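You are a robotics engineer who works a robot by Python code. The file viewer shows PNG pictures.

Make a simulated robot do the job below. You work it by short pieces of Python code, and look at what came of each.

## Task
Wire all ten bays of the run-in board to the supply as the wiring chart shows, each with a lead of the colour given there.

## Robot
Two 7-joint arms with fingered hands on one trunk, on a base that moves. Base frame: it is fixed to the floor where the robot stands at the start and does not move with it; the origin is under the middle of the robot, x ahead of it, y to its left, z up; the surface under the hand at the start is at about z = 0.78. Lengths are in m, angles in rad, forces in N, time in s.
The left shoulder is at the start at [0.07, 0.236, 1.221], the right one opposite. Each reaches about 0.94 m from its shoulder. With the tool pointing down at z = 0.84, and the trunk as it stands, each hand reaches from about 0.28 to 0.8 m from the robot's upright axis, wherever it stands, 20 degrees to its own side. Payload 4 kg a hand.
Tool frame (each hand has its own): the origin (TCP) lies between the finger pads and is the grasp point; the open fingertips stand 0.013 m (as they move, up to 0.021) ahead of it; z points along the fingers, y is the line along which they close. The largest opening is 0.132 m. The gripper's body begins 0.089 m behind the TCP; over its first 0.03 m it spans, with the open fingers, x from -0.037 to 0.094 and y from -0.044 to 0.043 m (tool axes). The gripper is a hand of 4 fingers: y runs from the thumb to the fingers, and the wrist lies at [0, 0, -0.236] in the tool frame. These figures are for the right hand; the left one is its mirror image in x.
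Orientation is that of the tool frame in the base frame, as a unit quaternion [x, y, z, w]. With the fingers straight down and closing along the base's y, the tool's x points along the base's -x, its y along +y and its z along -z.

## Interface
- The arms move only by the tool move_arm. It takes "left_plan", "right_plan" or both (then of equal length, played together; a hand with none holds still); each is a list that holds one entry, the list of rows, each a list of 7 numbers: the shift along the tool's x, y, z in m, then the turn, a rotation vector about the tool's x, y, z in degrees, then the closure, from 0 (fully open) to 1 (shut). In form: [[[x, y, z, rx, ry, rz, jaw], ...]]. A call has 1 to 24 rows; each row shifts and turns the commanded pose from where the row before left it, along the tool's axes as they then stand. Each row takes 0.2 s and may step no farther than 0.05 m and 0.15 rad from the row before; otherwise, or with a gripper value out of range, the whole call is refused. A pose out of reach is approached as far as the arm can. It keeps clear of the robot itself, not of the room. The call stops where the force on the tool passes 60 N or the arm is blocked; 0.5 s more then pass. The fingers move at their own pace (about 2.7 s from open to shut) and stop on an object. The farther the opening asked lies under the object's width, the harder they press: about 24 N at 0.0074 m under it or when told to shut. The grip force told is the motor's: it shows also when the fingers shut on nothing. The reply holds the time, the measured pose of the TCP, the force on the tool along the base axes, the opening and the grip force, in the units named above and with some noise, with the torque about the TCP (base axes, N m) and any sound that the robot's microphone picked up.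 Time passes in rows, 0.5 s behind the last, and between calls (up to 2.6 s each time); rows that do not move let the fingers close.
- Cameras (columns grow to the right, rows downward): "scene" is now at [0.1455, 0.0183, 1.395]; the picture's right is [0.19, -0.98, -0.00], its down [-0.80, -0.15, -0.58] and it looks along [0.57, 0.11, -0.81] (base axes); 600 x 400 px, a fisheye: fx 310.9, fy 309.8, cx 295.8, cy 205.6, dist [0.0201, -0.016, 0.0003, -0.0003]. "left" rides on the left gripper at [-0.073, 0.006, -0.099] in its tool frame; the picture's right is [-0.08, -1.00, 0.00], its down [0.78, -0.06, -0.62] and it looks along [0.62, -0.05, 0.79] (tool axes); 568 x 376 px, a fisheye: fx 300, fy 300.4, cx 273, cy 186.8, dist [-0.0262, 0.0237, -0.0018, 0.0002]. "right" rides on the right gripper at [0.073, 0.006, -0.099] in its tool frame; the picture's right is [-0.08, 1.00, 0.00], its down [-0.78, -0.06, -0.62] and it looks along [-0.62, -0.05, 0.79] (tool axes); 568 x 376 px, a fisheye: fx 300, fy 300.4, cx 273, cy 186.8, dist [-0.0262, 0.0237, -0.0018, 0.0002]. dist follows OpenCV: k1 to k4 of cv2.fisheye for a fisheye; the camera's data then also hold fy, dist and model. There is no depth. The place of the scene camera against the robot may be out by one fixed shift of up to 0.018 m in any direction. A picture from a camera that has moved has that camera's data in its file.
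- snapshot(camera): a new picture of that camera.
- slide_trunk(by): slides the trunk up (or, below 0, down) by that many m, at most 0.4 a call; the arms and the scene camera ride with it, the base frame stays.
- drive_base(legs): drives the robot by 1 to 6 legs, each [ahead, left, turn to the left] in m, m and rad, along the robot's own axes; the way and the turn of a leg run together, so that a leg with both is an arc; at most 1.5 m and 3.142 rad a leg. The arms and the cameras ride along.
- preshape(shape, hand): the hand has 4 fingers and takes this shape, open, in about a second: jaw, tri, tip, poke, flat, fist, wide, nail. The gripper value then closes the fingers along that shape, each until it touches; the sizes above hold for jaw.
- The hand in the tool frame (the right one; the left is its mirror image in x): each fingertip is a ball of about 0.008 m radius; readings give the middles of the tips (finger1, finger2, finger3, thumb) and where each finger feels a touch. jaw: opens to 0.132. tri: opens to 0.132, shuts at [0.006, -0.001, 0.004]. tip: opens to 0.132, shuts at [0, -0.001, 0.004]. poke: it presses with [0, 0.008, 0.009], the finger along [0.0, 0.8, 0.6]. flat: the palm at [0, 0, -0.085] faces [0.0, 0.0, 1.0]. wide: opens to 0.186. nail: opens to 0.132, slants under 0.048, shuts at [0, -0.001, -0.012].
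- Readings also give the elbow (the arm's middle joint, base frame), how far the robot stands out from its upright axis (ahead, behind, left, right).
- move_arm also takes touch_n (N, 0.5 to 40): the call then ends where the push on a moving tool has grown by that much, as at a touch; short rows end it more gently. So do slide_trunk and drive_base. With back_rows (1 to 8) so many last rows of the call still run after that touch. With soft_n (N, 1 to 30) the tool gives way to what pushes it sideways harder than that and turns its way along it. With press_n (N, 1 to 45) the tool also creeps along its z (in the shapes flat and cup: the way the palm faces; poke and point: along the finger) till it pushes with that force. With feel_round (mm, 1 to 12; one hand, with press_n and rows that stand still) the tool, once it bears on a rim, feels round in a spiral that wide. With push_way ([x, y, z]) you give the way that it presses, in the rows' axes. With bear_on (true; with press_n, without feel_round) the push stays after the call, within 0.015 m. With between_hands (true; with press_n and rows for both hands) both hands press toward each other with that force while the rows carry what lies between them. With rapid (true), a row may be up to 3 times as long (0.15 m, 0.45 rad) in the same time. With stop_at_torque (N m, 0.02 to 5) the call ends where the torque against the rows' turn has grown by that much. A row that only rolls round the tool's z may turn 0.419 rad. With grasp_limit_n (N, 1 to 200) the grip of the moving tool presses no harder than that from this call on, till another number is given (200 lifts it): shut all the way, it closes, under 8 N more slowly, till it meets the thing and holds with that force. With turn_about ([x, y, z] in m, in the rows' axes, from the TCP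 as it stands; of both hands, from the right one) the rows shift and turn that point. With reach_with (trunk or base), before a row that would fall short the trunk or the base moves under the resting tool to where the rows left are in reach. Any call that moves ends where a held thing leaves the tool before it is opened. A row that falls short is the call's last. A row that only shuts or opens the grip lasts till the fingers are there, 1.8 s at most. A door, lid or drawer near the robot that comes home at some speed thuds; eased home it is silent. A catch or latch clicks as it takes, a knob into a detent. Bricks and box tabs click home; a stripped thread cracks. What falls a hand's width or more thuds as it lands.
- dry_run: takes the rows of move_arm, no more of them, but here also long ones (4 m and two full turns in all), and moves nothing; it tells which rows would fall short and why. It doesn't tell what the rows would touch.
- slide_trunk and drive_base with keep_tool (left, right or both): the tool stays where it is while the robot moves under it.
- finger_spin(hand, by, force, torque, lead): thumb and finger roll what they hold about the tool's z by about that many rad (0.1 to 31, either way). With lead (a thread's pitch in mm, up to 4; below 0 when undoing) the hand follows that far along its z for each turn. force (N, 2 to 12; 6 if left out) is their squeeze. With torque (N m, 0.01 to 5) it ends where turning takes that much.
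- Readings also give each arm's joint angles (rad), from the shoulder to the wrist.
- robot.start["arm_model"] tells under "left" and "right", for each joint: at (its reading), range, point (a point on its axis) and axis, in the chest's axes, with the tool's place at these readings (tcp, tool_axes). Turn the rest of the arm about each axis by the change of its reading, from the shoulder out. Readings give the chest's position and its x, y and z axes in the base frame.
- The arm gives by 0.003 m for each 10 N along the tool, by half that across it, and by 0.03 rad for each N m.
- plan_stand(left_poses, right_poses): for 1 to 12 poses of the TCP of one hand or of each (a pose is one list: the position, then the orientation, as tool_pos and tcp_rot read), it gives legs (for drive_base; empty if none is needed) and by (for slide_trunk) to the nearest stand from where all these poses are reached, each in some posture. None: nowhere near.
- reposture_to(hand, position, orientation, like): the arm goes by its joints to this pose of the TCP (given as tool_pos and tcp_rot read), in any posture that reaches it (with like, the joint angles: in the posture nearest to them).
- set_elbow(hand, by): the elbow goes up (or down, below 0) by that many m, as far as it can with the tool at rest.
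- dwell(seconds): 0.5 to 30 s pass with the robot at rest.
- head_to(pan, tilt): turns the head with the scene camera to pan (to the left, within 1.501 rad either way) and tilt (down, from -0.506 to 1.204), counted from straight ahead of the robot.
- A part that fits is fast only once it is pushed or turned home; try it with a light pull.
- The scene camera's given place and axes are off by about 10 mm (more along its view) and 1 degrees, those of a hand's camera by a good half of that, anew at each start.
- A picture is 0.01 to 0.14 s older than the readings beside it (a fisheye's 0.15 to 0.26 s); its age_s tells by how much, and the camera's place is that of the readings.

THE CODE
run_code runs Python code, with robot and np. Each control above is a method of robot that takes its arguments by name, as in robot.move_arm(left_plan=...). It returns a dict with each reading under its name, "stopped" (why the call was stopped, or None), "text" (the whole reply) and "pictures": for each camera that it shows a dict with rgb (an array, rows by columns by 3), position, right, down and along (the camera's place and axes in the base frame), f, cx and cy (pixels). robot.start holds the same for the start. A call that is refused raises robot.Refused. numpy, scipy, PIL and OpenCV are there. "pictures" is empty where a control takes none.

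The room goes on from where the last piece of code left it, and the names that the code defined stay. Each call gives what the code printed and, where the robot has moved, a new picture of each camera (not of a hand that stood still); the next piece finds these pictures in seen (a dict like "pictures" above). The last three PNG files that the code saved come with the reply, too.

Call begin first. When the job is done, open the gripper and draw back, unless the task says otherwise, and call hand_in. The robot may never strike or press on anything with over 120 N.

Request:
begin()

```text
The code runs in /workdir/runs/start0.
time_s: 0.0
left_tool_pos: [0.4173, 0.2497, 1.1164]
left_tcp_rot: [0.001, 1.0, 0.0, 0.0]
left_wrist_force: [1.0, 0.2, -0.3]
left_ft_torque: [0.0, -0.01, 0.02]
left_width: 0.1318
left_finger_force: 0.1
left_shape: jaw
left_fingertips: [[-0.0228, 0.0734, 0.0048], [0.0006, 0.0738, 0.005], [0.0234, 0.0737, 0.0048], [-0.0006, -0.0762, 0.004]]
left_joint angles: [2.546, 0.836, -2.075, 2.157, -1.461, 0.654, -1.946]
left_elbow: [0.2263, 0.4747, 1.4205]
right_tool_pos: [0.5401, -0.1479, 1.0848]
right_tcp_rot: [0.0, 1.0, 0.0, -0.001]
right_wrist_force: [0.6, 0.1, -0.1]
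right_ft_torque: [0.02, -0.01, 0.0]
right_width: 0.1317
right_finger_force: 0.1
right_shape: jaw
right_fingertips: [[0.0237, 0.0741, 0.0054], [0.0, 0.0747, 0.0049], [-0.0237, 0.0739, 0.0046], [0.0003, -0.075, 0.0035]]
right_joint angles: [2.194, 0.463, -1.937, 1.658, -1.461, 0.539, 1.124]
right_elbow: [0.3416, -0.3625, 1.4004]
trunk travel left (down, up): [-0.7, 0.24]
robot x, y, heading: [0.0013, 0.002, -0.001]
stands out: [0.592, 0.288, 0.554, 0.441]
chest position: [0.0039, 0.0002, 1.2204]
chest axes: [[1.0, 0.0, -0.0033], [0.0, 1.0, -0.0005], [0.0033, 0.0005, 1.0]]
head pan, tilt: [0.19, 0.942]
at 0 s; pictures: scene, right, left
```

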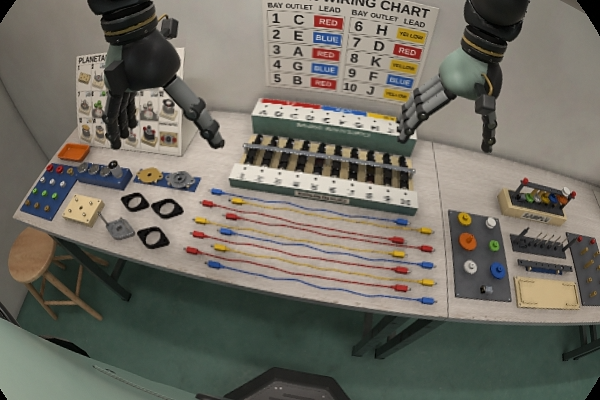

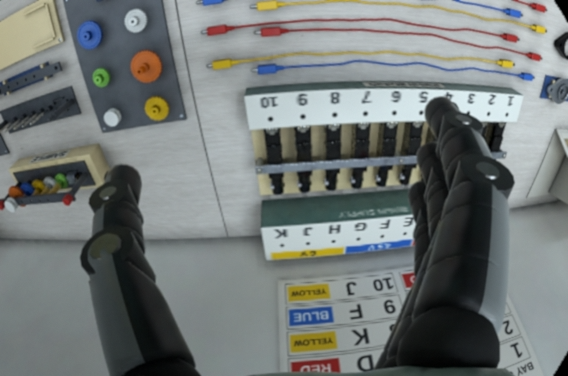

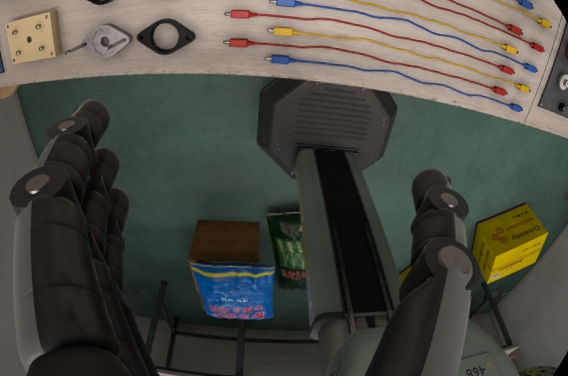

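```python
import cv2, numpy as np
from PIL import Image
print(robot.start.keys())
for k,v in robot.start['pictures'].items():
    print(k,{a:b for a,b in v.items() if a!='rgb'})
print(robot.start['arm_model'])
P=robot.start['pictures']
def save(img,name,crop=None,s=3):
    if crop: img=img[crop[1]:crop[3],crop[0]:crop[2]]
    Image.fromarray(cv2.resize(img,None,fx=s,fy=s,interpolation=cv2.INTER_CUBIC)).save(name)
save(P['scene']['rgb'],'a.png',(170,0,460,320),4)
save(P['right']['rgb'],'b.png',None,2.5)
```

```text
dict_keys(['stopped', 'text', 'time_s', 'left_tool_pos', 'left_tcp_rot', 'left_wrist_force', 'left_ft_torque', 'left_width', 'left_finger_force', 'left_shape', 'left_fingertips', 'left_joint angles', 'left_elbow', 'right_tool_pos', 'right_tcp_rot', 'right_wrist_force', 'right_ft_torque', 'right_width', 'right_finger_force', 'right_shape', 'right_fingertips', 'right_joint angles', 'right_elbow', 'trunk travel left (down, up)', 'robot x, y, heading', 'stands out', 'chest position', 'chest axes', 'head pan, tilt', 'pictures', 'arm_model'])
scene {'position': array([0.1455, 0.0183, 1.395 ]), 'right': array([ 1.893e-01, -9.819e-01, -1.000e-04]), 'down': array([-0.7965, -0.1535, -0.5848]), 'along': array([ 0.5743,  0.1108, -0.8111]), 'f': 310.9, 'cx': 295.8, 'cy': 205.6, 'fy': 309.8, 'dist': array([ 0.0201, -0.016 ,  0.0003, -0.0003]), 'model': 'fisheye', 'age_s': 0.182}
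right {'position': array([ 0.4655, -0.1428,  1.1837]), 'right': array([ 0.0789,  0.9969, -0.0011]), 'down': array([ 0.7856, -0.0615,  0.6157]), 'along': array([ 0.6137, -0.0495, -0.788 ]), 'f': 300.0, 'cx': 273.0, 'cy': 186.8, 'fy': 300.4, 'dist': array([-0.0262,  0.0237, -0.0018,  0.0002]), 'model': 'fisheye', 'age_s': 0.195}
left {'position': array([0.49  , 0.2555, 1.2154]), 'right': array([ 7.910e-02, -9.968e-01,  1.000e-04]), 'down': array([-0.7839, -0.0621,  0.6177]), 'along': array([-0.6158, -0.049 , -0.7864]), 'f': 300.0, 'cx': 273.0, 'cy': 186.8, 'fy': 300.4, 'dist': array([-0.0262,  0.0237, -0.0018,  0.0002]), 'model': 'fisheye', 'age_s': 0.243}
{'left': {'at': [2.54591, 0.83514, -2.07467, 2.15775, -1.46154, 0.65363, -1.94674], 'range': [[-1.15192, 2.96706], [-0.40143, 2.56563], [-2.56563, 2.56563], [0.03491, 2.51327], [-1.46608, 1.46608], [-2.00713, 2.00713], [-3.00197, 3.00197]], 'point': [[0.0659, 0.1616, 0.0006], [0.0659, 0.2349, 0.0006], [0.105, 0.3121, 0.0587], [0.2201, 0.4738, 0.2026], [0.363, 0.2309, 0.198], [0.4077, 0.2485, 0.136], [0.408, 0.2485, 0.081]], 'axis': [[0.0, -1.0, -0.0005], [-0.8296, -0.0003, 0.5584], [-0.3747, -0.7411, -0.5571], [0.5265, 0.3245, -0.7858], [-0.7346, -0.2915, -0.6126], [-0.3679, 0.9299, -0.0013], [-0.0058, -0.0009, 1.0]], 'slides': [False, False, False, False, False, False, False], 'tcp': [0.4091, 0.2487, -0.1004], 'tool_axes': [[-1.0, -0.0007, -0.0058], [-0.0007, 1.0, 0.0009], [0.0058, 0.0009, -1.0]]}, 'right': {'at': [2.19318, 0.46181, -1.93697, 1.65806, -1.46084, 0.53983, 1.12347], 'range': [[-1.15192, 2.96706], [-0.40143, 2.56563], [-2.56563, 2.56563], [0.03491, 2.51327], [-1.46608, 1.46608], [-2.00713, 2.00713], [-3.00197, 3.00197]], 'point': [[0.0659, -0.1629, 0.0004], [0.0659, -0.2362, 0.0004], [0.1416, -0.2826, 0.055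], [0.3352, -0.3648, 0.181], [0.4943, -0.1322, 0.1715], [0.531, -0.1497, 0.1044], [0.5313, -0.1497, 0.0494]], 'axis': [[0.0, -1.0, -0.0005], [0.5856, 0.0004, -0.8106], [0.7257, -0.4458, 0.524], [-0.4175, 0.3201, 0.8504], [0.7706, -0.3713, 0.518], [0.4329, 0.9015, 0.0021], [0.0052, -0.0001, -1.0]], 'slides': [False, False, False, False, False, False, False], 'tcp': [0.5322, -0.1497, -0.1319], 'tool_axes': [[-1.0, 0.0004, -0.0052], [0.0004, 1.0, -0.0001], [0.0052, -0.0001, -1.0]]}}
at 0 s; pictures: a.png, b.png
```

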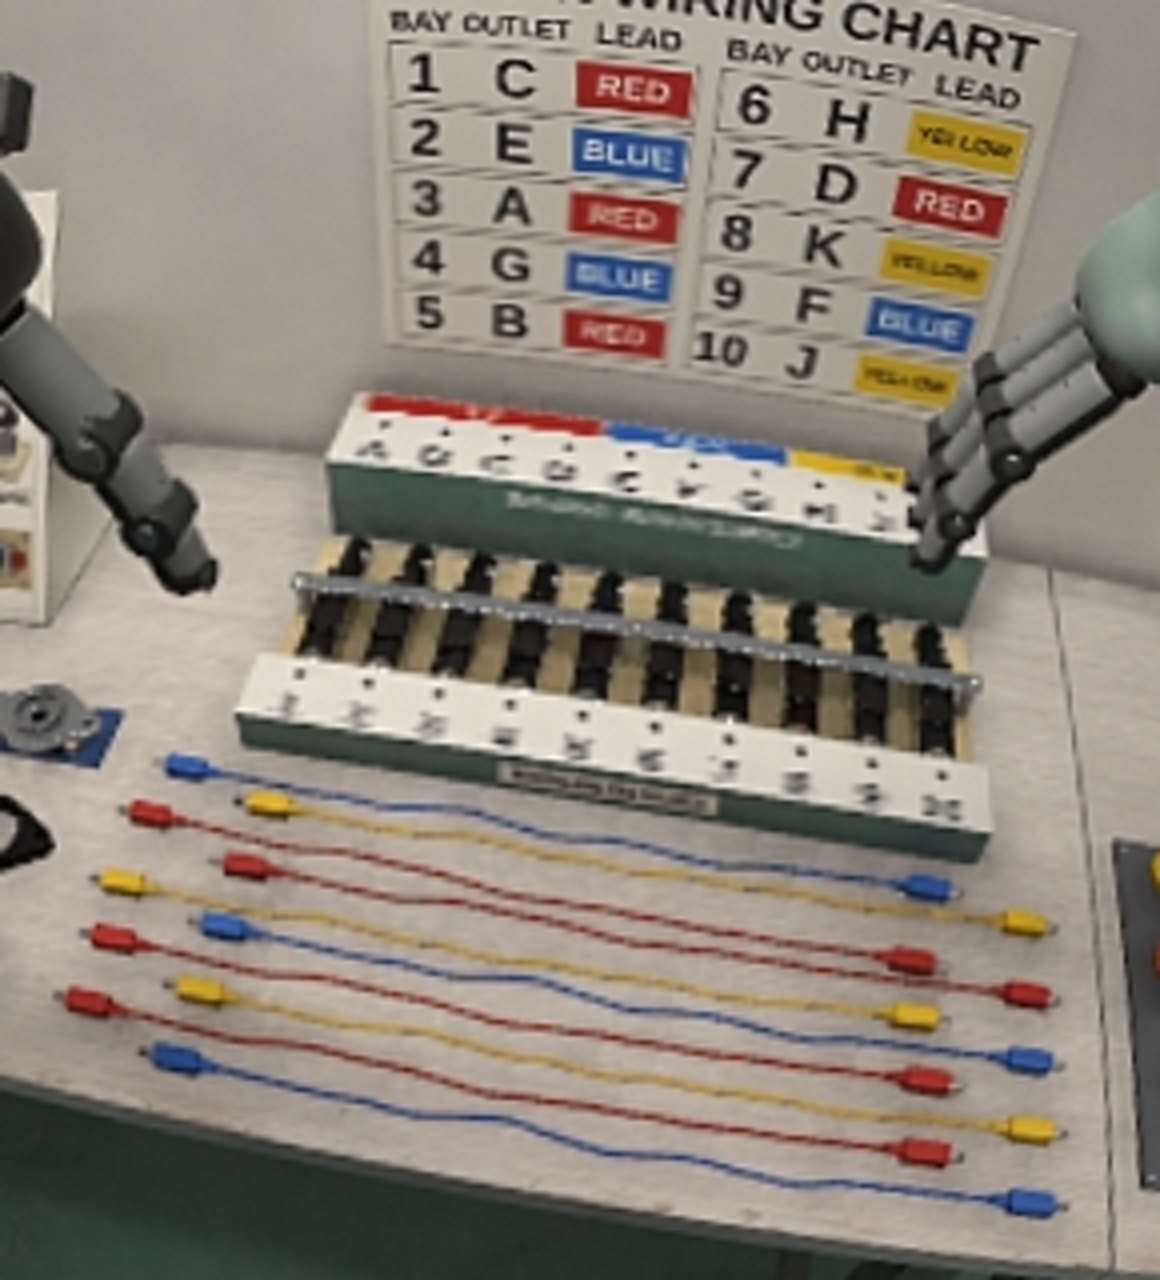

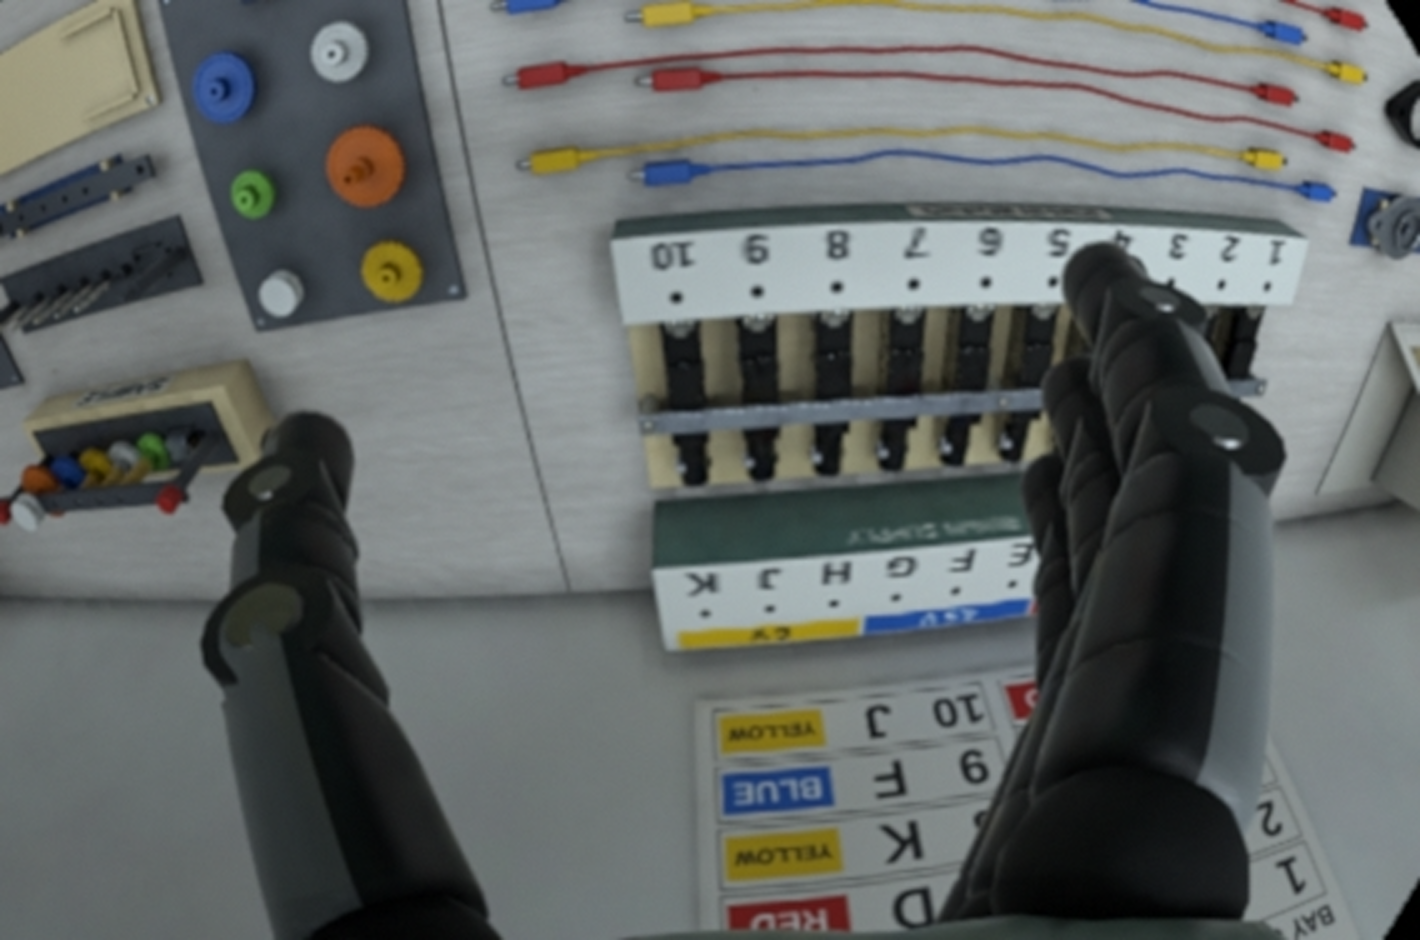

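```python
from scipy.spatial.transform import Rotation as Rot
np.set_printoptions(precision=4,suppress=True,linewidth=160)
def camR(c): return np.stack([c['right'],c['down'],c['along']],1)
def ray(c,u,v):
    x=(u-c['cx'])/c['f']; y=(v-c['cy'])/c['fy']; td=np.hypot(x,y); k=c['dist']; t=td
    for i in range(20):
        t2=t*t; t=td/(1+k[0]*t2+k[1]*t2**2+k[2]*t2**3+k[3]*t2**4)
    d=np.array([np.sin(t)*x/max(td,1e-9),np.sin(t)*y/max(td,1e-9),np.cos(t)])
    d=camR(c)@d
    return d/np.linalg.norm(d)
def proj(c,p):
    p=np.asarray(p,float); q=(p-c['position'])@camR(c)
    r=np.hypot(q[...,0],q[...,1]); t=np.arctan2(r,q[...,2]); k=c['dist']; t2=t*t
    td=t*(1+k[0]*t2+k[1]*t2**2+k[2]*t2**3+k[3]*t2**4); s=td/np.maximum(r,1e-9)
    return np.stack([c['cx']+c['f']*q[...,0]*s,c['cy']+c['fy']*q[...,1]*s],-1)
def onz(c,u,v,z):
    d=ray(c,u,v); return c['position']+d*(z-c['position'][2])/d[2]
def tri(obs):
    A=np.zeros((3,3));b=np.zeros(3)
    for c,u,v in obs:
        d=ray(c,u,v);M=np.eye(3)-np.outer(d,d);A+=M;b+=M@c['position']
    p=np.linalg.solve(A,b)
    return p,[proj(c,p)-[u,v] for c,u,v in obs]
S=P['scene'];Rr=P['right'];L=P['left']
def sc(u,v): return (S,170+u/4-.375,v/4-.375)
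def rc(u,v): return (Rr,u/2.5-.3,v/2.5-.3)
print('10',tri([sc(942,776),rc(676,297)]))
print('9',tri([sc(872,764),rc(757,291)]))
print('1',tri([sc(299,674),rc(1267,286)]))
print('J',tri([sc(880,496),rc(769,608)]))
print('E',tri([sc(630,454),rc(1012,583)]))
print('blue',tri([sc(927,888),rc(667,173)]))
print('blueL',tri([sc(187,767),rc(1317,191)]))
for uv in [(1030,1203),(177,1057),(88,1000),(1025,922)]:
    print(onz(*sc(*uv),0.785))
def ortho(c,z,xr,yr,res=0.0005):
    xs=np.arange(xr[1],xr[0],-res); ys=np.arange(yr[1],yr[0],-res)
    X,Y=np.meshgrid(xs,ys,indexing='ij'); uv=proj(c,np.stack([X,Y,np.full_like(X,z)],-1)).astype(np.float32)
    return cv2.remap(c['rgb'],uv[...,0],uv[...,1],cv2.INTER_CUBIC)
Image.fromarray(ortho(S,0.785,(0.2,0.9),(-0.5,0.5),0.0008)).save('a.png')
```

```text
10 (array([ 0.6325, -0.1585,  0.8256]), [array([0.5934, 0.5154]), array([1.2754, 0.7665])])
9 (array([ 0.6339, -0.1153,  0.8233]), [array([0.7736, 0.8645]), array([1.7244, 1.317 ])])
1 (array([0.6431, 0.2458, 0.8078]), [array([1.0591, 3.3103]), array([2.6854, 4.5383])])
J (array([ 0.8487, -0.1142,  0.857 ]), [array([0.3141, 1.7492]), array([1.1194, 2.8001])])
E (array([0.8581, 0.0644, 0.8496]), [array([0.2528, 2.7506]), array([1.305 , 4.2104])])
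blue (array([ 0.5743, -0.1587,  0.7895]), [array([0.6882, 0.4684]), array([1.3891, 0.6329])])
blueL (array([0.579 , 0.3063, 0.7765]), [array([1.3126, 3.4389]), array([2.9864, 4.4314])])
[ 0.3846 -0.2211  0.785 ]
[0.388  0.2482 0.785 ]
[0.4104 0.3115 0.785 ]
[ 0.5649 -0.2215  0.785 ]
at 0 s; pictures: a.png
```

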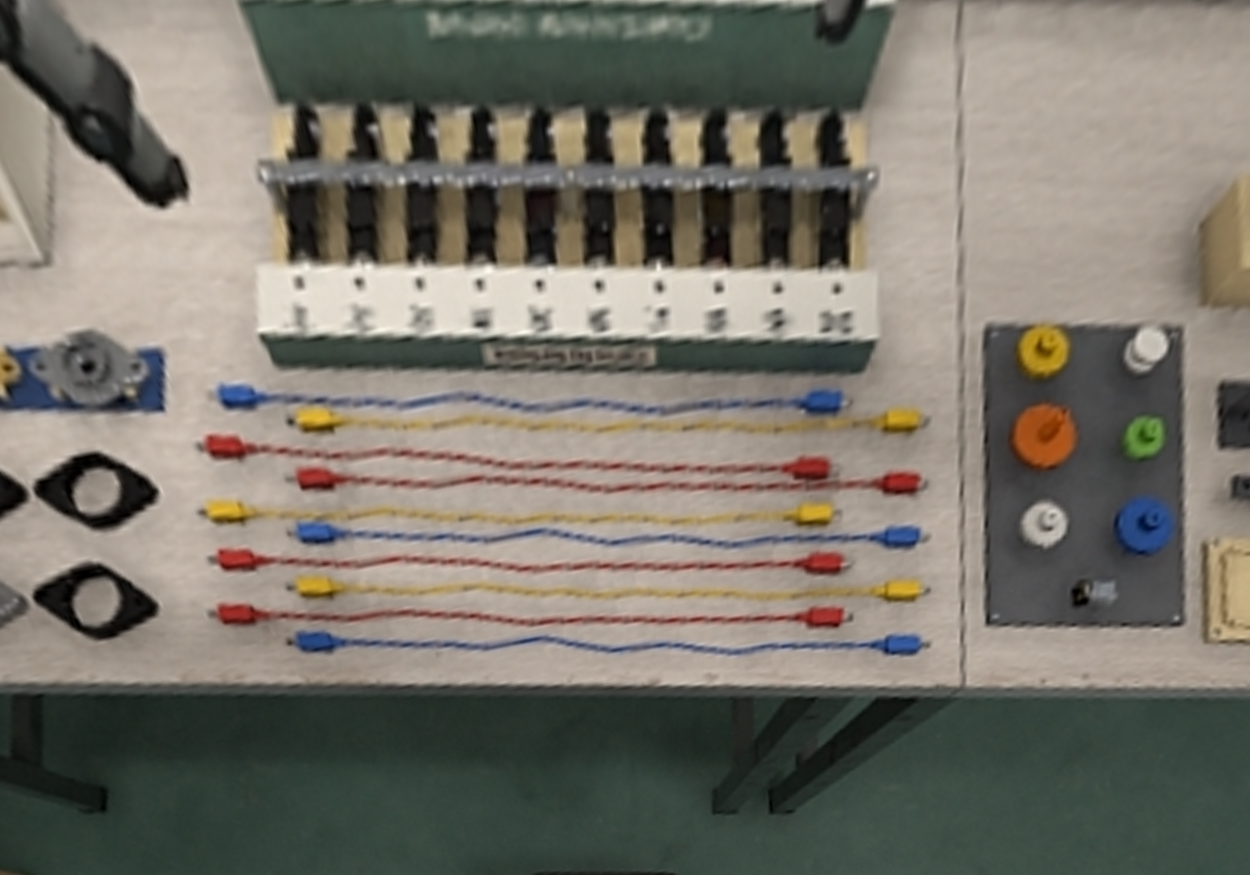

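```python
r=robot.preshape(shape='tip',hand='right'); print(r['text'])
r=robot.preshape(shape='nail',hand='left'); 
for j in [0.5,0.75,0.85,1.0]:
    r=robot.move_arm(left_plan=[[[0,0,0,0,0,0,j]]*2],right_plan=[[[0,0,0,0,0,0,j]]*2])
    print(j,r['time_s'],r['left_width'],r['left_fingertips'],'\n   ',r['right_width'],r['right_fingertips'])
print(r['text'])
```

```text
time_s: 0.9
left_tool_pos: [0.4176, 0.2501, 1.1166]
left_tcp_rot: [0.001, 1.0, 0.0, 0.0]
left_wrist_force: [-1.1, 0.1, 0.8]
left_ft_torque: [-0.02, 0.01, -0.02]
left_width: 0.1318
left_finger_force: 0.0
left_shape: jaw
left_fingertips: [[-0.0228, 0.0734, 0.0048], [0.0006, 0.0738, 0.005], [0.0234, 0.0737, 0.0048], [-0.0006, -0.0762, 0.004]]
left_joint angles: [2.546, 0.836, -2.075, 2.155, -1.463, 0.654, -1.95]
left_elbow: [0.2263, 0.4747, 1.4205]
right_tool_pos: [0.5403, -0.1474, 1.0851]
right_tcp_rot: [0.0, 1.0, 0.0, -0.001]
right_wrist_force: [-0.4, 0.1, -0.2]
right_ft_torque: [-0.01, 0.02, -0.02]
right_width: 0.1318
right_finger_force: 0.0
right_shape: tip
right_fingertips: [[0.0225, 0.1003, -0.0099], [0.0, 0.0747, 0.0049], [-0.0226, 0.0995, -0.0099], [-0.0001, -0.0762, 0.0037]]
right_joint angles: [2.194, 0.459, -1.937, 1.655, -1.463, 0.541, 1.122]
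right_elbow: [0.3399, -0.3614, 1.4003]
trunk travel left (down, up): [-0.7, 0.24]
robot x, y, heading: [0.0013, 0.002, -0.001]
stands out: [0.593, 0.288, 0.554, 0.44]
chest position: [0.0039, 0.0001, 1.2204]
chest axes: [[1.0, 0.0, -0.0033], [0.0, 1.0, -0.0005], [0.0033, 0.0005, 1.0]]
head pan, tilt: [0.19, 0.942]
0.5 4.8 0.0656 [[-0.0229, 0.1032, -0.0133], [0.0001, 0.0402, 0.0009], [0.023, 0.1032, -0.0127], [0.0007, -0.0426, 0.0004]] 
    0.066 [[0.0222, 0.1036, -0.0131], [0.0002, 0.0405, 0.0063], [-0.0226, 0.1028, -0.0126], [0.0, -0.0436, 0.0036]]
0.75 6.5 0.0333 [[-0.0228, 0.0999, -0.0101], [0.0, 0.0234, -0.0114], [0.0227, 0.1004, -0.0092], [0.0, -0.0272, -0.012]] 
    0.0311 [[0.0234, 0.1023, -0.0119], [0.0004, 0.0236, 0.005], [-0.0232, 0.104, -0.0117], [-0.0003, -0.0255, 0.0039]]
0.85 7.8 0.019 [[-0.0223, 0.1021, -0.0121], [0.0001, 0.0168, -0.0107], [0.0231, 0.102, -0.0118], [0.0, -0.0195, -0.0121]] 
    0.0197 [[0.0224, 0.1027, -0.0135], [0.0002, 0.0181, 0.0049], [-0.0233, 0.1031, -0.0132], [0.0001, -0.0191, 0.0043]]
1.0 9.4 0.0 [[-0.0226, 0.0967, -0.0067], [-0.0001, 0.003, -0.0106], [0.023, 0.0967, -0.0075], [0.0, -0.0082, -0.0131]] 
    0.0 [[0.0227, 0.0954, -0.0068], [-0.0007, 0.0062, 0.0042], [-0.0229, 0.0958, -0.0073], [0.0002, -0.0051, 0.0032]]
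time_s: 9.4
left_tool_pos: [0.4169, 0.2501, 1.1176]
left_tcp_rot: [0.001, 1.0, 0.0, 0.0]
left_wrist_force: [0.9, 0.5, 0.2]
left_mean force: [-0.15, -0.01, 0.21]
left_ft_torque: [-0.02, 0.0, 0.0]
left_width: 0.0
left_finger_force: 23.6
left_shape: nail
left_fingertips: [[-0.0226, 0.0967, -0.0067], [-0.0001, 0.003, -0.0106], [0.023, 0.0967, -0.0075], [0.0, -0.0082, -0.0131]]
left_joint angles: [2.546, 0.836, -2.072, 2.161, -1.463, 0.656, -1.944]
left_elbow: [0.2238, 0.4744, 1.422]
right_tool_pos: [0.5379, -0.1498, 1.0856]
right_tcp_rot: [0.0, 1.0, 0.0, -0.001]
right_wrist_force: [0.0, 0.1, -0.1]
right_mean force: [0.07, -0.07, -0.05]
right_ft_torque: [0.01, 0.0, -0.02]
right_width: 0.0
right_finger_force: 24.1
right_shape: tip
right_fingertips: [[0.0227, 0.0954, -0.0068], [-0.0007, 0.0062, 0.0042], [-0.0229, 0.0958, -0.0073], [0.0002, -0.0051, 0.0032]]
right_joint angles: [2.194, 0.464, -1.936, 1.662, -1.463, 0.541, 1.124]
right_elbow: [0.3392, -0.3664, 1.4014]
left joints allow a turn about the tool's z of: [1.047, -4.887]
right joints allow a turn about the tool's z of: [1.745, -4.363]
trunk travel left (down, up): [-0.7, 0.24]
robot x, y, heading: [0.0013, 0.002, -0.001]
stands out: [0.591, 0.288, 0.554, 0.441]
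chest position: [0.0039, 0.0001, 1.2204]
chest axes: [[1.0, 0.0, -0.0033], [0.0, 1.0, -0.0005], [0.0033, 0.0005, 1.0]]
head pan, tilt: [0.19, 0.942]
at 9 s; pictures: scene, right, left
```

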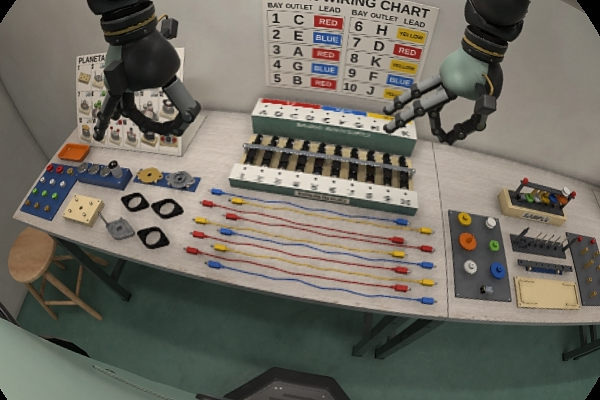

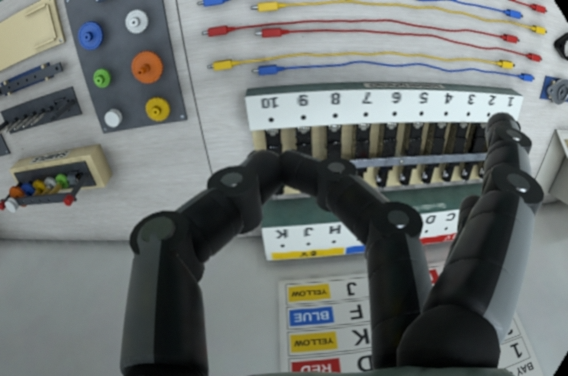

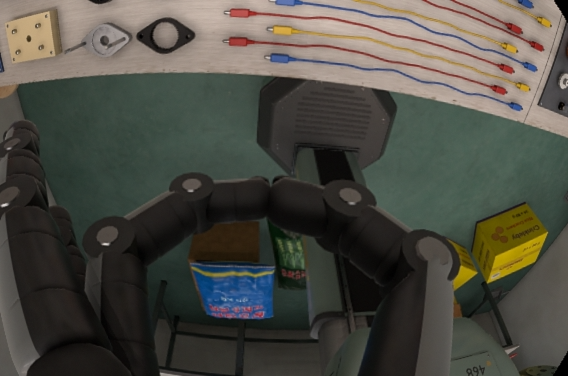

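```python
ST={'r':r}; JAW={'left':1.0,'right':1.0}
def upd(r): ST['r']=r; return r
def pose(h,r=None):
    r=r or ST['r']; return np.array(r[h+'_tool_pos'],float),Rot.from_quat(r[h+'_tcp_rot']).as_matrix()
def mkrows(p0,R0,p1,R1,jaw,step=0.04,astep=0.13,n=None):
    rv=Rot.from_matrix(R0.T@R1).as_rotvec()
    if n is None: n=max(1,int(np.ceil(max(np.linalg.norm(p1-p0)/step,np.linalg.norm(rv)/astep))))
    rows=[];R=R0.copy();dR=Rot.from_rotvec(rv/n).as_matrix()
    for i in range(n):
        rows.append([float(x) for x in list(R.T@(p1-p0)/n)+list(np.degrees(rv/n))+[jaw]]);R=R@dR
    return rows
def brief(r,hs=('left','right')):
    for h in hs:
        print(h,'p',np.array(r[h+'_tool_pos']),'F',r.get(h+'_mean force',r[h+'_wrist_force']),'w',r[h+'_width'],'g',r[h+'_finger_force'],'q',r[h+'_joint angles'])
    if r['stopped']: print('STOPPED',r['stopped'])
def goto(h,p,R=None,jaw=None,step=0.04,astep=0.13,**kw):
    p0,R0=pose(h); p=np.array(p,float)
    if R is None: R=R0
    if jaw is not None: JAW[h]=jaw
    rows=mkrows(p0,R0,p,R,JAW[h],step,astep)
    for i in range(0,len(rows),24):
        r=upd(robot.move_arm(**{h+'_plan':[rows[i:i+24]]},**kw))
        if r['stopped']: print('STOPPED',r['stopped']);break
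    return r
def perr(h,p,R):
    p0,R0=pose(h); return (p0-p)*1000,np.degrees(Rot.from_matrix(R0@R.T).as_rotvec())
RD=np.diag([-1.,1,-1])
def Rz(a): return Rot.from_euler('z',a,degrees=True).as_matrix()
def Ry(a): return Rot.from_euler('y',a,degrees=True).as_matrix()
def Rx(a): return Rot.from_euler('x',a,degrees=True).as_matrix()
def dry(h,p,R,jaw=0.5):
    p0,R0=pose(h); rows=mkrows(p0,R0,np.array(p,float),R,jaw,n=12)
    return robot.dry_run(**{h+'_plan':[rows]})
print(dry('right',[0.62,-0.1,0.95],RD)['text'])
r=goto('right',[0.62,-0.12,0.95],RD,jaw=0.0); brief(r); print(perr('right',np.array([0.62,-0.12,0.95]),RD)); print(r['pictures'].keys())
s=robot.snapshot(camera='right'); print(s.keys(), s['text'])
```

```text
every row is in reach
right fingertips at the last pose, as now bent (base frame): [[0.598, -0.004, 0.957], [0.621, -0.094, 0.946], [0.644, -0.004, 0.957], [0.621, -0.105, 0.947]]
left p [0.4145 0.2497 1.1184] F [0.6, 0.0, -1.2] w 0.0 g 24.2 q [2.548, 0.838, -2.072, 2.164, -1.463, 0.656, -1.941]
right p [ 0.6187 -0.1181  0.9499] F [0.7, 0.4, -0.1] w 0.1312 g 0.1 q [1.963, 0.244, -2.152, 1.339, -1.187, 0.478, 1.075]
(array([-1.3,  1.9, -0.1]), array([0.    , 0.2292, 0.    ]))
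dict_keys([])
dict_keys(['stopped', 'text', 'taken', 'pictures']) taken
at 11 s; pictures: scene, right
```

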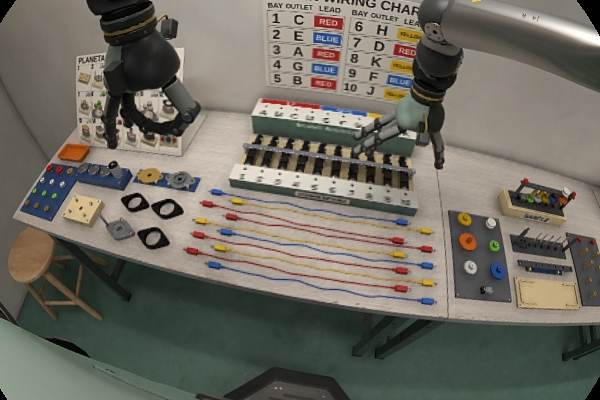

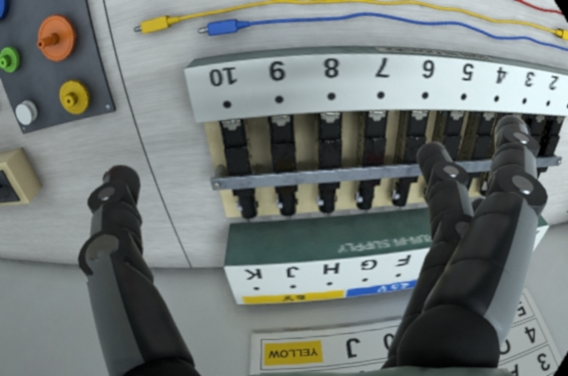

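```python
VIEWS={'left':[],'right':[]}
def snap(h,keep=True):
    if h!='scene': r=upd(robot.dwell(seconds=0.5))
    c=robot.snapshot(camera=h)['pictures'][h]
    if h!='scene':
        c['tp'],c['tR']=pose(h); c['tips']=r[h+'_fingertips']
        if keep: VIEWS[h].append(c)
    return c
c=snap('right')
r=goto('right',[0.46,-0.19,0.84],RD); brief(r)
c=snap('right'); save(c['rgb'],'a.png',None,2.5)
print(c['position'],c['tp'],c['tR'].T@(c['position']-c['tp']))
```

```text
left p [0.4157 0.2481 1.118 ] F [0.1, 0.5, 0.1] w 0.0 g 24.3 q [2.546, 0.834, -2.072, 2.159, -1.463, 0.658, -1.944]
right p [ 0.4615 -0.1918  0.8419] F [0.0, 0.6, 0.5] w 0.1312 g 0.1 q [1.866, 0.637, -2.182, 2.012, -1.082, 0.031, 1.312]
[ 0.3883 -0.1859  0.9407] [ 0.4615 -0.1919  0.842 ] [ 0.073   0.0058 -0.0989]
at 14 s; pictures: scene, right, a.png
```

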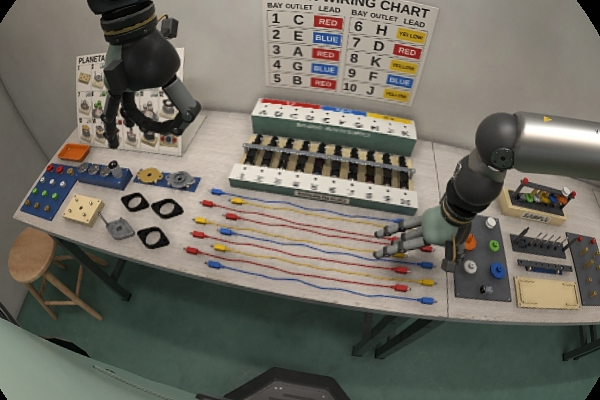

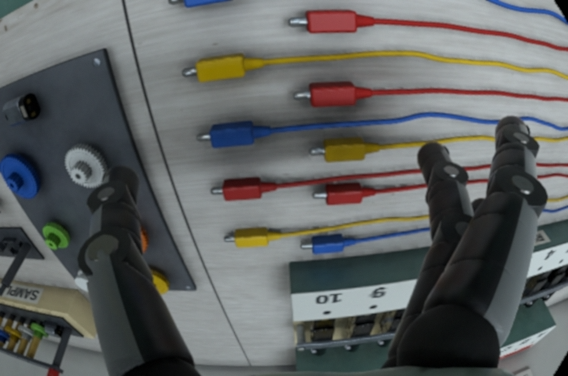

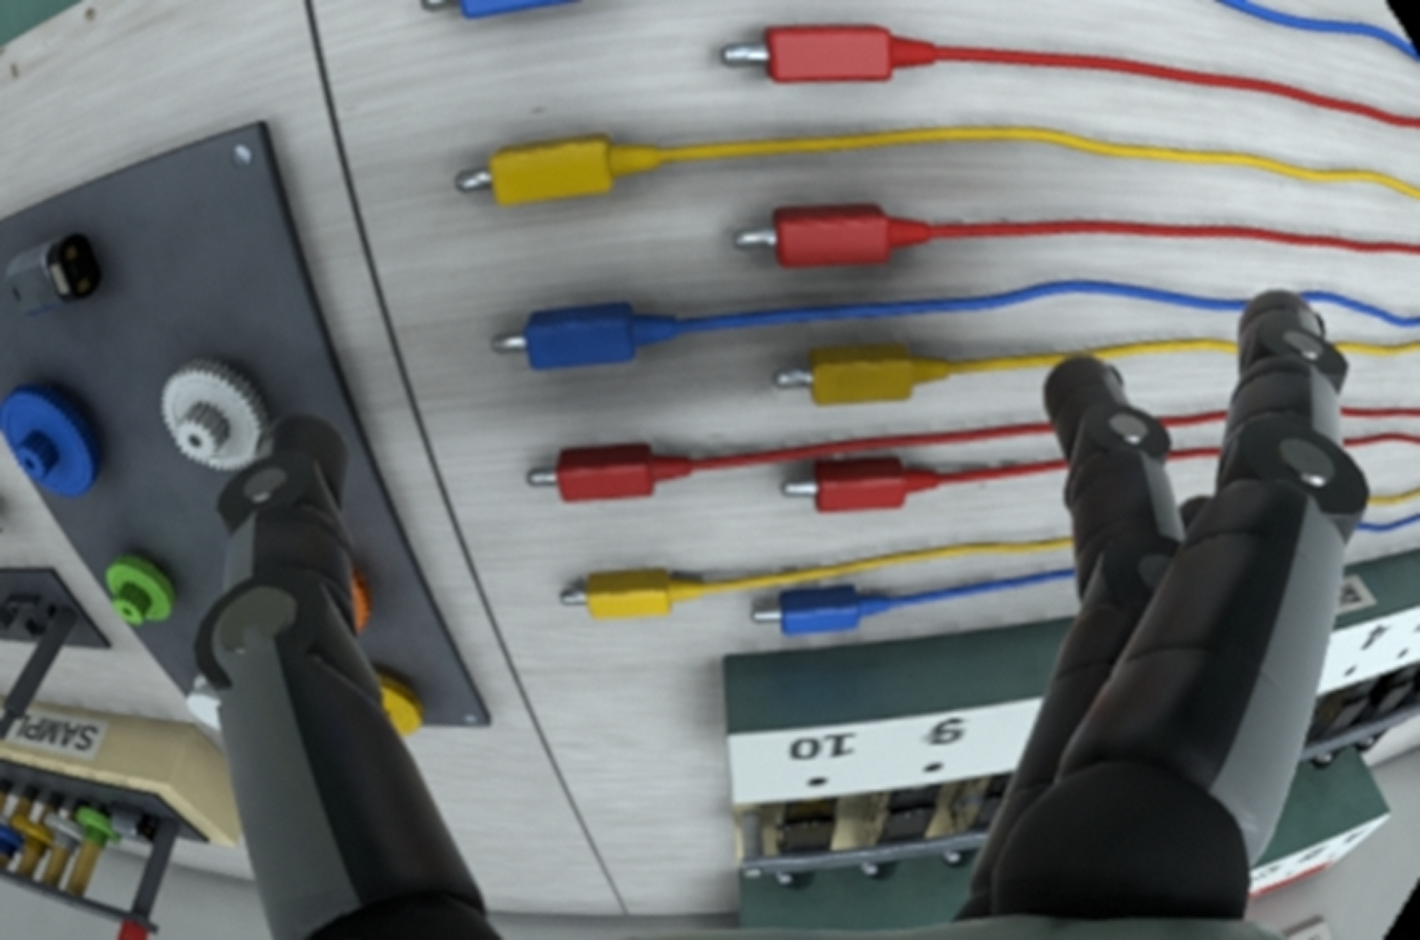

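```python
from scipy.optimize import least_squares
AM=robot.start['arm_model']
def rotm(a,t):
    K=np.array([[0,-a[2],a[1]],[a[2],0,-a[0]],[-a[1],a[0],0]]); return np.eye(3)+np.sin(t)*K+(1-np.cos(t))*K@K
AMn={h:dict(at=np.array(m['at']),pt=np.array(m['point']),ax=np.array(m['axis'])/np.linalg.norm(m['axis'],axis=1)[:,None],tcp=np.array(m['tcp']),R=Rot.from_matrix(np.array(m['tool_axes']).T).as_matrix(),rg=np.array(m['range'])) for h,m in AM.items()}
def fk(h,q,chest=None,full=False):
    m=AMn[h]
    if chest is None: chest=(np.array(ST['r']['chest position']),np.array(ST['r']['chest axes']).T)
    R=chest[1].copy();t=chest[0].copy();pts=[];axs=[]
    for i in range(7):
        pts.append(R@m['pt'][i]+t);axs.append(R@m['ax'][i])
        Ri=rotm(m['ax'][i],q[i]-m['at'][i]); t=t+R@(m['pt'][i]-Ri@m['pt'][i]); R=R@Ri
    if full: return R@m['tcp']+t,R@m['R'],np.array(pts),np.array(axs)
    return R@m['tcp']+t,R@m['R']
for h in ['left','right']:
    p,R=fk(h,ST['r'][h+'_joint angles']); print(perr(h,p,R))
def ik(h,p,R,q0,chest=None,it=80,center=True):
    rg=AMn[h]['rg'];q=np.array(q0,float);mid=rg.mean(1);half=(rg[:,1]-rg[:,0])/2
    for k in range(it):
        pp,RR,pts,axs=fk(h,q,chest,True)
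        e=np.r_[p-pp,0.3*Rot.from_matrix(R@RR.T).as_rotvec()]
        J=np.r_[np.cross(axs,pp-pts).T,0.3*axs.T]
        Ji=J.T@np.linalg.inv(J@J.T+1e-4*np.eye(6))
        dq=Ji@e
        if center and k<it-12: 
            u=(q-mid)/half; dq+=(np.eye(7)-Ji@J)@(-0.3*u**5/half)
        q=np.clip(q+dq/max(1,np.abs(dq).max()/0.3),rg[:,0],rg[:,1])
    return q,np.linalg.norm(e),np.minimum(q-rg[:,0],rg[:,1]-q).min(),pts
def toolR(h,p_dir,back,alpha,case):
    """plug axis p_dir; 'back' unit vector square to it, to which side the wrist leans; alpha angle between tool z and plug axis.
    case 'A': camera on the 'back' side seen from ... (pin points away from the camera), 'B': pin toward camera"""
    a=np.radians(alpha);p_dir=np.array(p_dir,float);back=np.array(back,float)
    z=np.cos(a)*p_dir-np.sin(a)*back
    xp=np.sin(a)*p_dir+np.cos(a)*back   # tool direction toward the pin side
    cam=xp if case=='B' else -xp
    x=cam if h=='right' else -cam
    return np.stack([x,np.cross(z,x),z],1)
rng=np.random.default_rng(0)
def best(h,p,R,n=6,chest=None):
    rg=AMn[h]['rg'];out=[]
    for i in range(n):
        q0=AMn[h]['at'].copy() if i==0 else np.r_[np.array([1.5,0.5,-1.5,1.5])+rng.normal(0,.5,4),rng.uniform(rg[4:,0],rg[4:,1])]
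        q,e,m,pts=ik(h,np.array(p,float),R,q0,chest)
        if e<2e-3: out.append((m,q,pts))
    out.sort(key=lambda t:-t[0]); return out
for case in 'AB':
  for h,p,d in [('right',[0.39,-0.22,0.79],[0,-1,0]),('right',[0.57,-0.16,0.79],[0,-1,0]),('left',[0.39,0.25,0.79],[0,1,0]),('left',[0.57,0.31,0.79],[0,1,0])]:
    R=toolR(h,d,[0,0,1],50,case); o=best(h,p,R)
    print(case,h,p,'y',R[:,1],[(round(m,2),q.round(2),pts[3].round(2)) for m,q,pts in o[:1]])
```

```text
(array([ 3.8811,  0.1302, -1.7648]), array([-0.1043, -0.0497, -0.0945]))
(array([ 1.4397,  0.3855, -2.7675]), array([ 0.0219,  0.1563, -0.0003]))
A right [0.39, -0.22, 0.79] y [1. 0. 0.] [(np.float64(0.06), array([ 1.78, -0.12, -2.51,  1.9 , -1.26,  0.15, -2.86]), array([ 0.41, -0.18,  1.27]))]
A right [0.57, -0.16, 0.79] y [1. 0. 0.] []
A left [0.39, 0.25, 0.79] y [ 1. -0.  0.] [(np.float64(0.03), array([ 1.78, -0.05, -2.54,  1.94, -1.26,  0.09, -2.88]), array([0.41, 0.2 , 1.27]))]
A left [0.57, 0.31, 0.79] y [ 1. -0.  0.] []
B right [0.39, -0.22, 0.79] y [-1. -0.  0.] [(np.float64(0.08), array([ 1.76, -0.1 , -2.48,  1.89, -1.3 ,  0.13,  0.27]), array([ 0.41, -0.18,  1.26]))]
B right [0.57, -0.16, 0.79] y [-1. -0.  0.] [(np.float64(0.0), array([ 1.55, -0.28, -2.51,  0.92, -1.47,  0.29, -0.43]), array([ 0.4 , -0.12,  1.19]))]
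B left [0.39, 0.25, 0.79] y [-1.  0.  0.] [(np.float64(0.06), array([ 1.76, -0.03, -2.51,  1.93, -1.29,  0.07,  0.25]), array([0.42, 0.21, 1.26]))]
B left [0.57, 0.31, 0.79] y [-1.  0.  0.] [(np.float64(0.09), array([ 1.64,  0.1 , -2.48,  1.25, -1.37,  0.05, -0.44]), array([0.42, 0.25, 1.22]))]
at 14 s; pictures: none, as the robot has not moved
```

```python
ims=[]
for p,R in [([0.60,-0.08,0.93],Ry(10)@RD),([0.62,0.06,0.93],RD),([0.74,0.02,0.96],Ry(-15)@RD),([0.76,-0.10,0.96],Ry(-15)@RD),([0.72,-0.08,0.96],Rz(40)@Ry(-15)@RD),([0.58,-0.10,0.93],Rz(70)@RD)]:
    t=dry('right',p,R)['text']; print(t.split('\n')[0])
    if 'every row' not in t: continue
    r=goto('right',p,R); brief(r,['right']); c=snap('right'); ims.append(c['rgb'])
def sheet(ims,name,cols=2,s=1.3):
    ims=list(ims)
    while len(ims)%cols: ims.append(np.zeros_like(ims[0]))
    save(np.vstack([np.hstack(ims[i:i+cols]) for i in range(0,len(ims),cols)]),name,None,s)
sheet(ims,'a.png')
```

```text
every row is in reach
right p [ 0.6008 -0.0783  0.9314] F [-0.3, -0.2, 0.6] w 0.1312 g 0.0 q [1.894, 0.072, -2.194, 1.119, -1.264, 0.689, 1.0]
every row is in reach
right p [0.6177 0.058  0.9298] F [0.2, 1.1, 0.2] w 0.1304 g 0.0 q [1.843, -0.223, -2.136, 0.892, -1.234, 0.599, 1.143]
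every row is in reach
right p [0.7421 0.018  0.9588] F [-0.3, -0.6, 0.0] w 0.1304 g 0.0 q [1.827, -0.26, -2.328, 0.627, -1.054, 0.585, 1.045]
every row is in reach
right p [ 0.7581 -0.0976  0.9607] F [0.2, -0.9, 0.7] w 0.1304 g 0.0 q [1.873, 0.026, -2.257, 0.85, -1.04, 0.461, 0.942]
every row is in reach
right p [ 0.7188 -0.0811  0.9587] F [-0.2, -1.1, 0.2] w 0.1304 g 0.0 q [1.932, 0.185, -2.231, 1.129, -0.883, 0.483, 0.389]
every row is in reach
right p [ 0.5808 -0.097   0.9304] F [-0.1, -0.4, 0.1] w 0.1304 g 0.0 q [2.026, 0.236, -2.236, 1.545, -1.03, 0.447, 0.061]
at 27 s; pictures: scene, right, a.png
```

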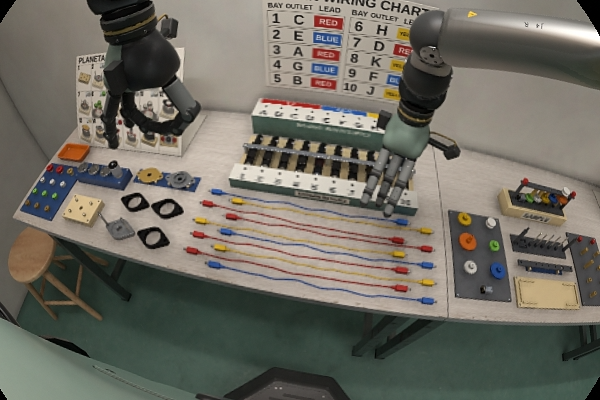

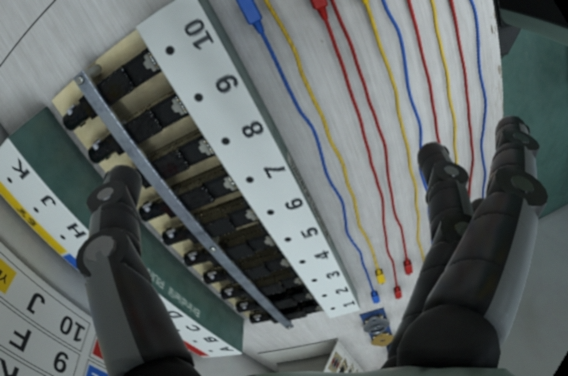

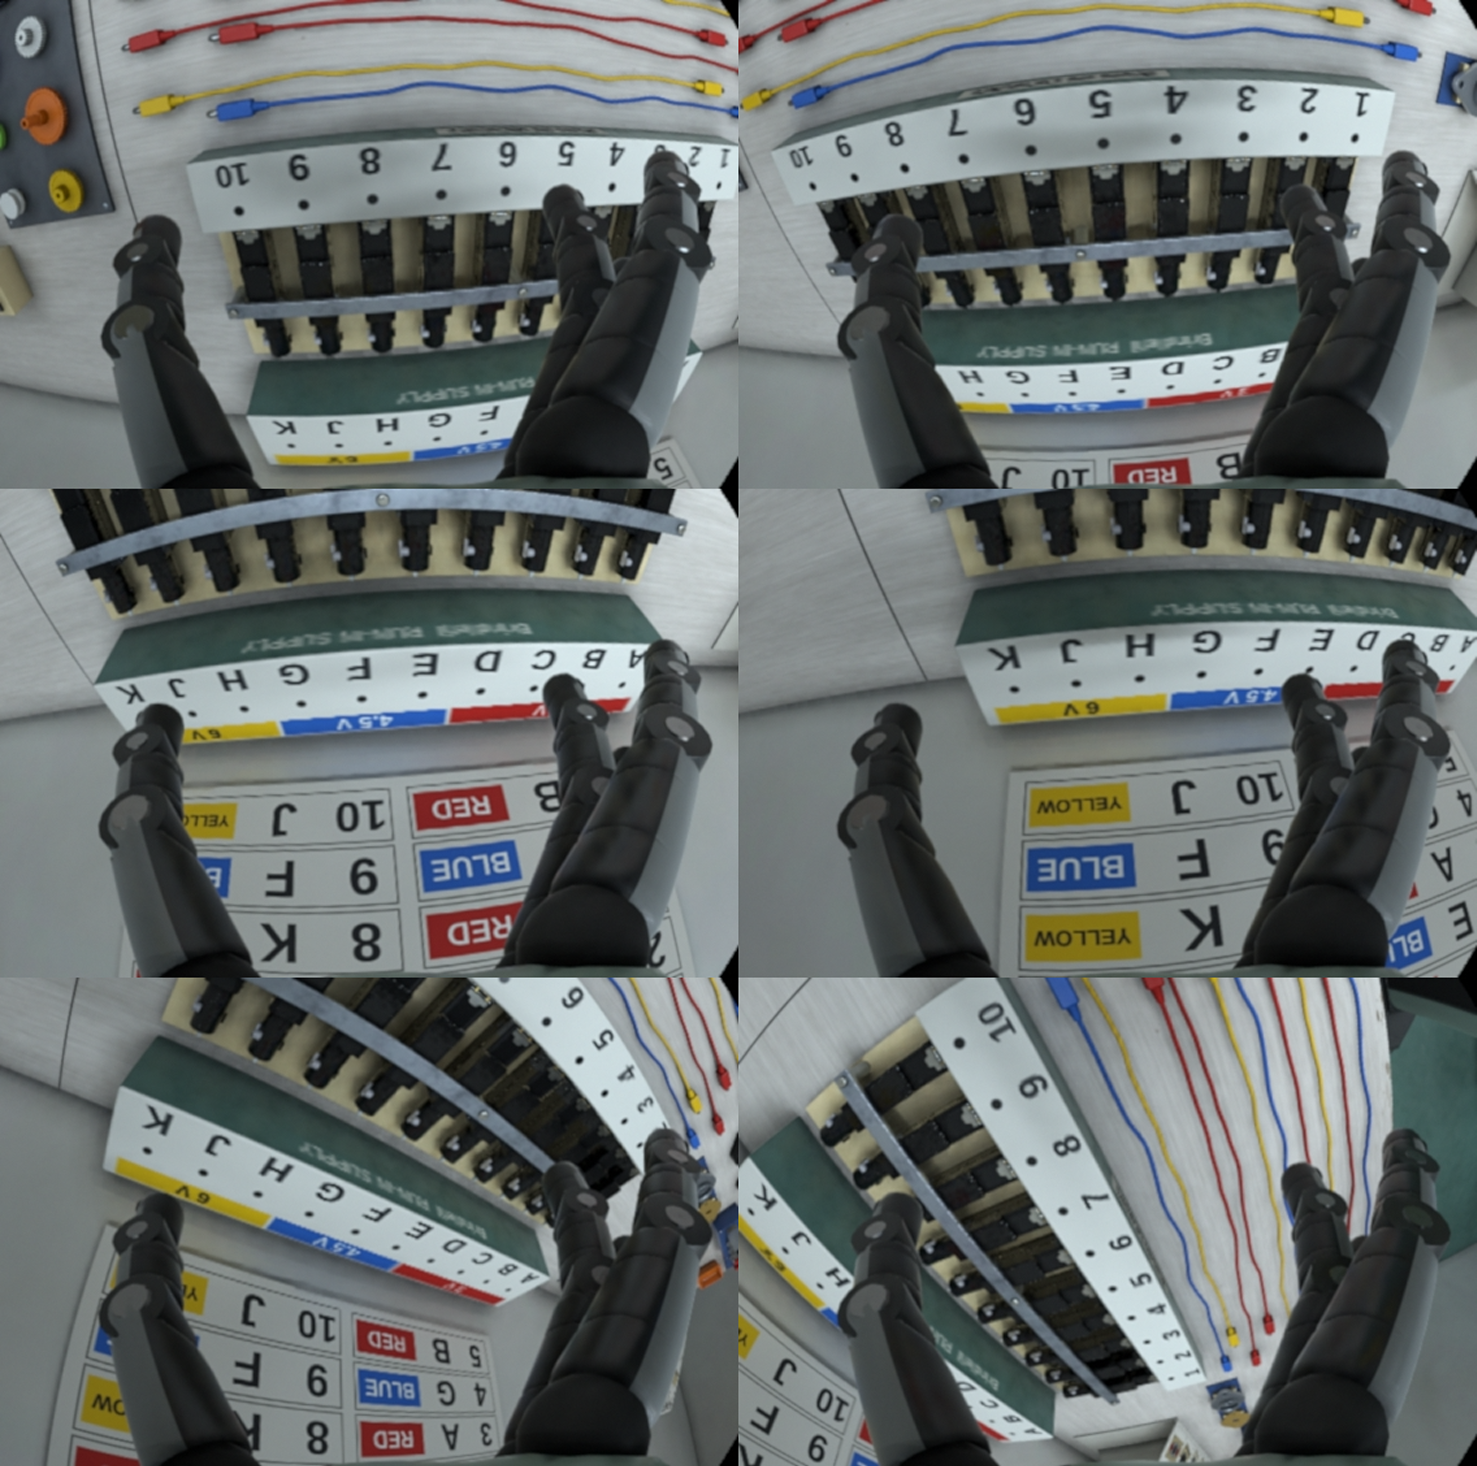

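```python
r=goto('right',[0.50,-0.28,1.0],Rz(70)@RD); c=snap('right')
r=upd(robot.preshape(shape='tip',hand='left')); JAW['left']=0.0
RL=Rz(180)@RD
ims=[]
for p,R in [([0.52,0.25,1.0],Rz(-70)@RD),([0.58,0.2,0.93],Rz(-110)@RD),([0.60,0.18,0.93],Ry(10)@RL),([0.62,0.04,0.93],RL),([0.74,0.08,0.96],Ry(-15)@RL),([0.76,0.2,0.96],Ry(-15)@RL),([0.72,0.18,0.96],Rz(-40)@Ry(-15)@RL),([0.58,0.2,0.93],Rz(-70)@RL)]:
    t=dry('left',p,R)['text']; print(t.split('\n')[0])
    if 'every row' not in t: print(t);break
    r=goto('left',p,R); brief(r,['left']); c=snap('left'); ims.append(c['rgb'])
if ims: sheet(ims,'a.png')
```

```text
left hand would fall short: row 11, 12 (row 11: joint 3, 7 at its end (1 is at the shoulder); short by 0.006 m and 0.052 rad; another posture of the arm reaches the last pose; with reach_with the robot looks for a place from which the rows are in reach)
left hand would fall short: row 11, 12 (row 11: joint 3, 7 at its end (1 is at the shoulder); short by 0.006 m and 0.052 rad; another posture of the arm reaches the last pose; with reach_with the robot looks for a place from which the rows are in reach)
left fingertips at the last pose, as now bent (base frame): [[0.623, 0.264, 1.01], [0.583, 0.274, 0.991], [0.608, 0.307, 1.01], [0.454, 0.226, 0.994]]
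at 31 s; pictures: scene, right, left
```

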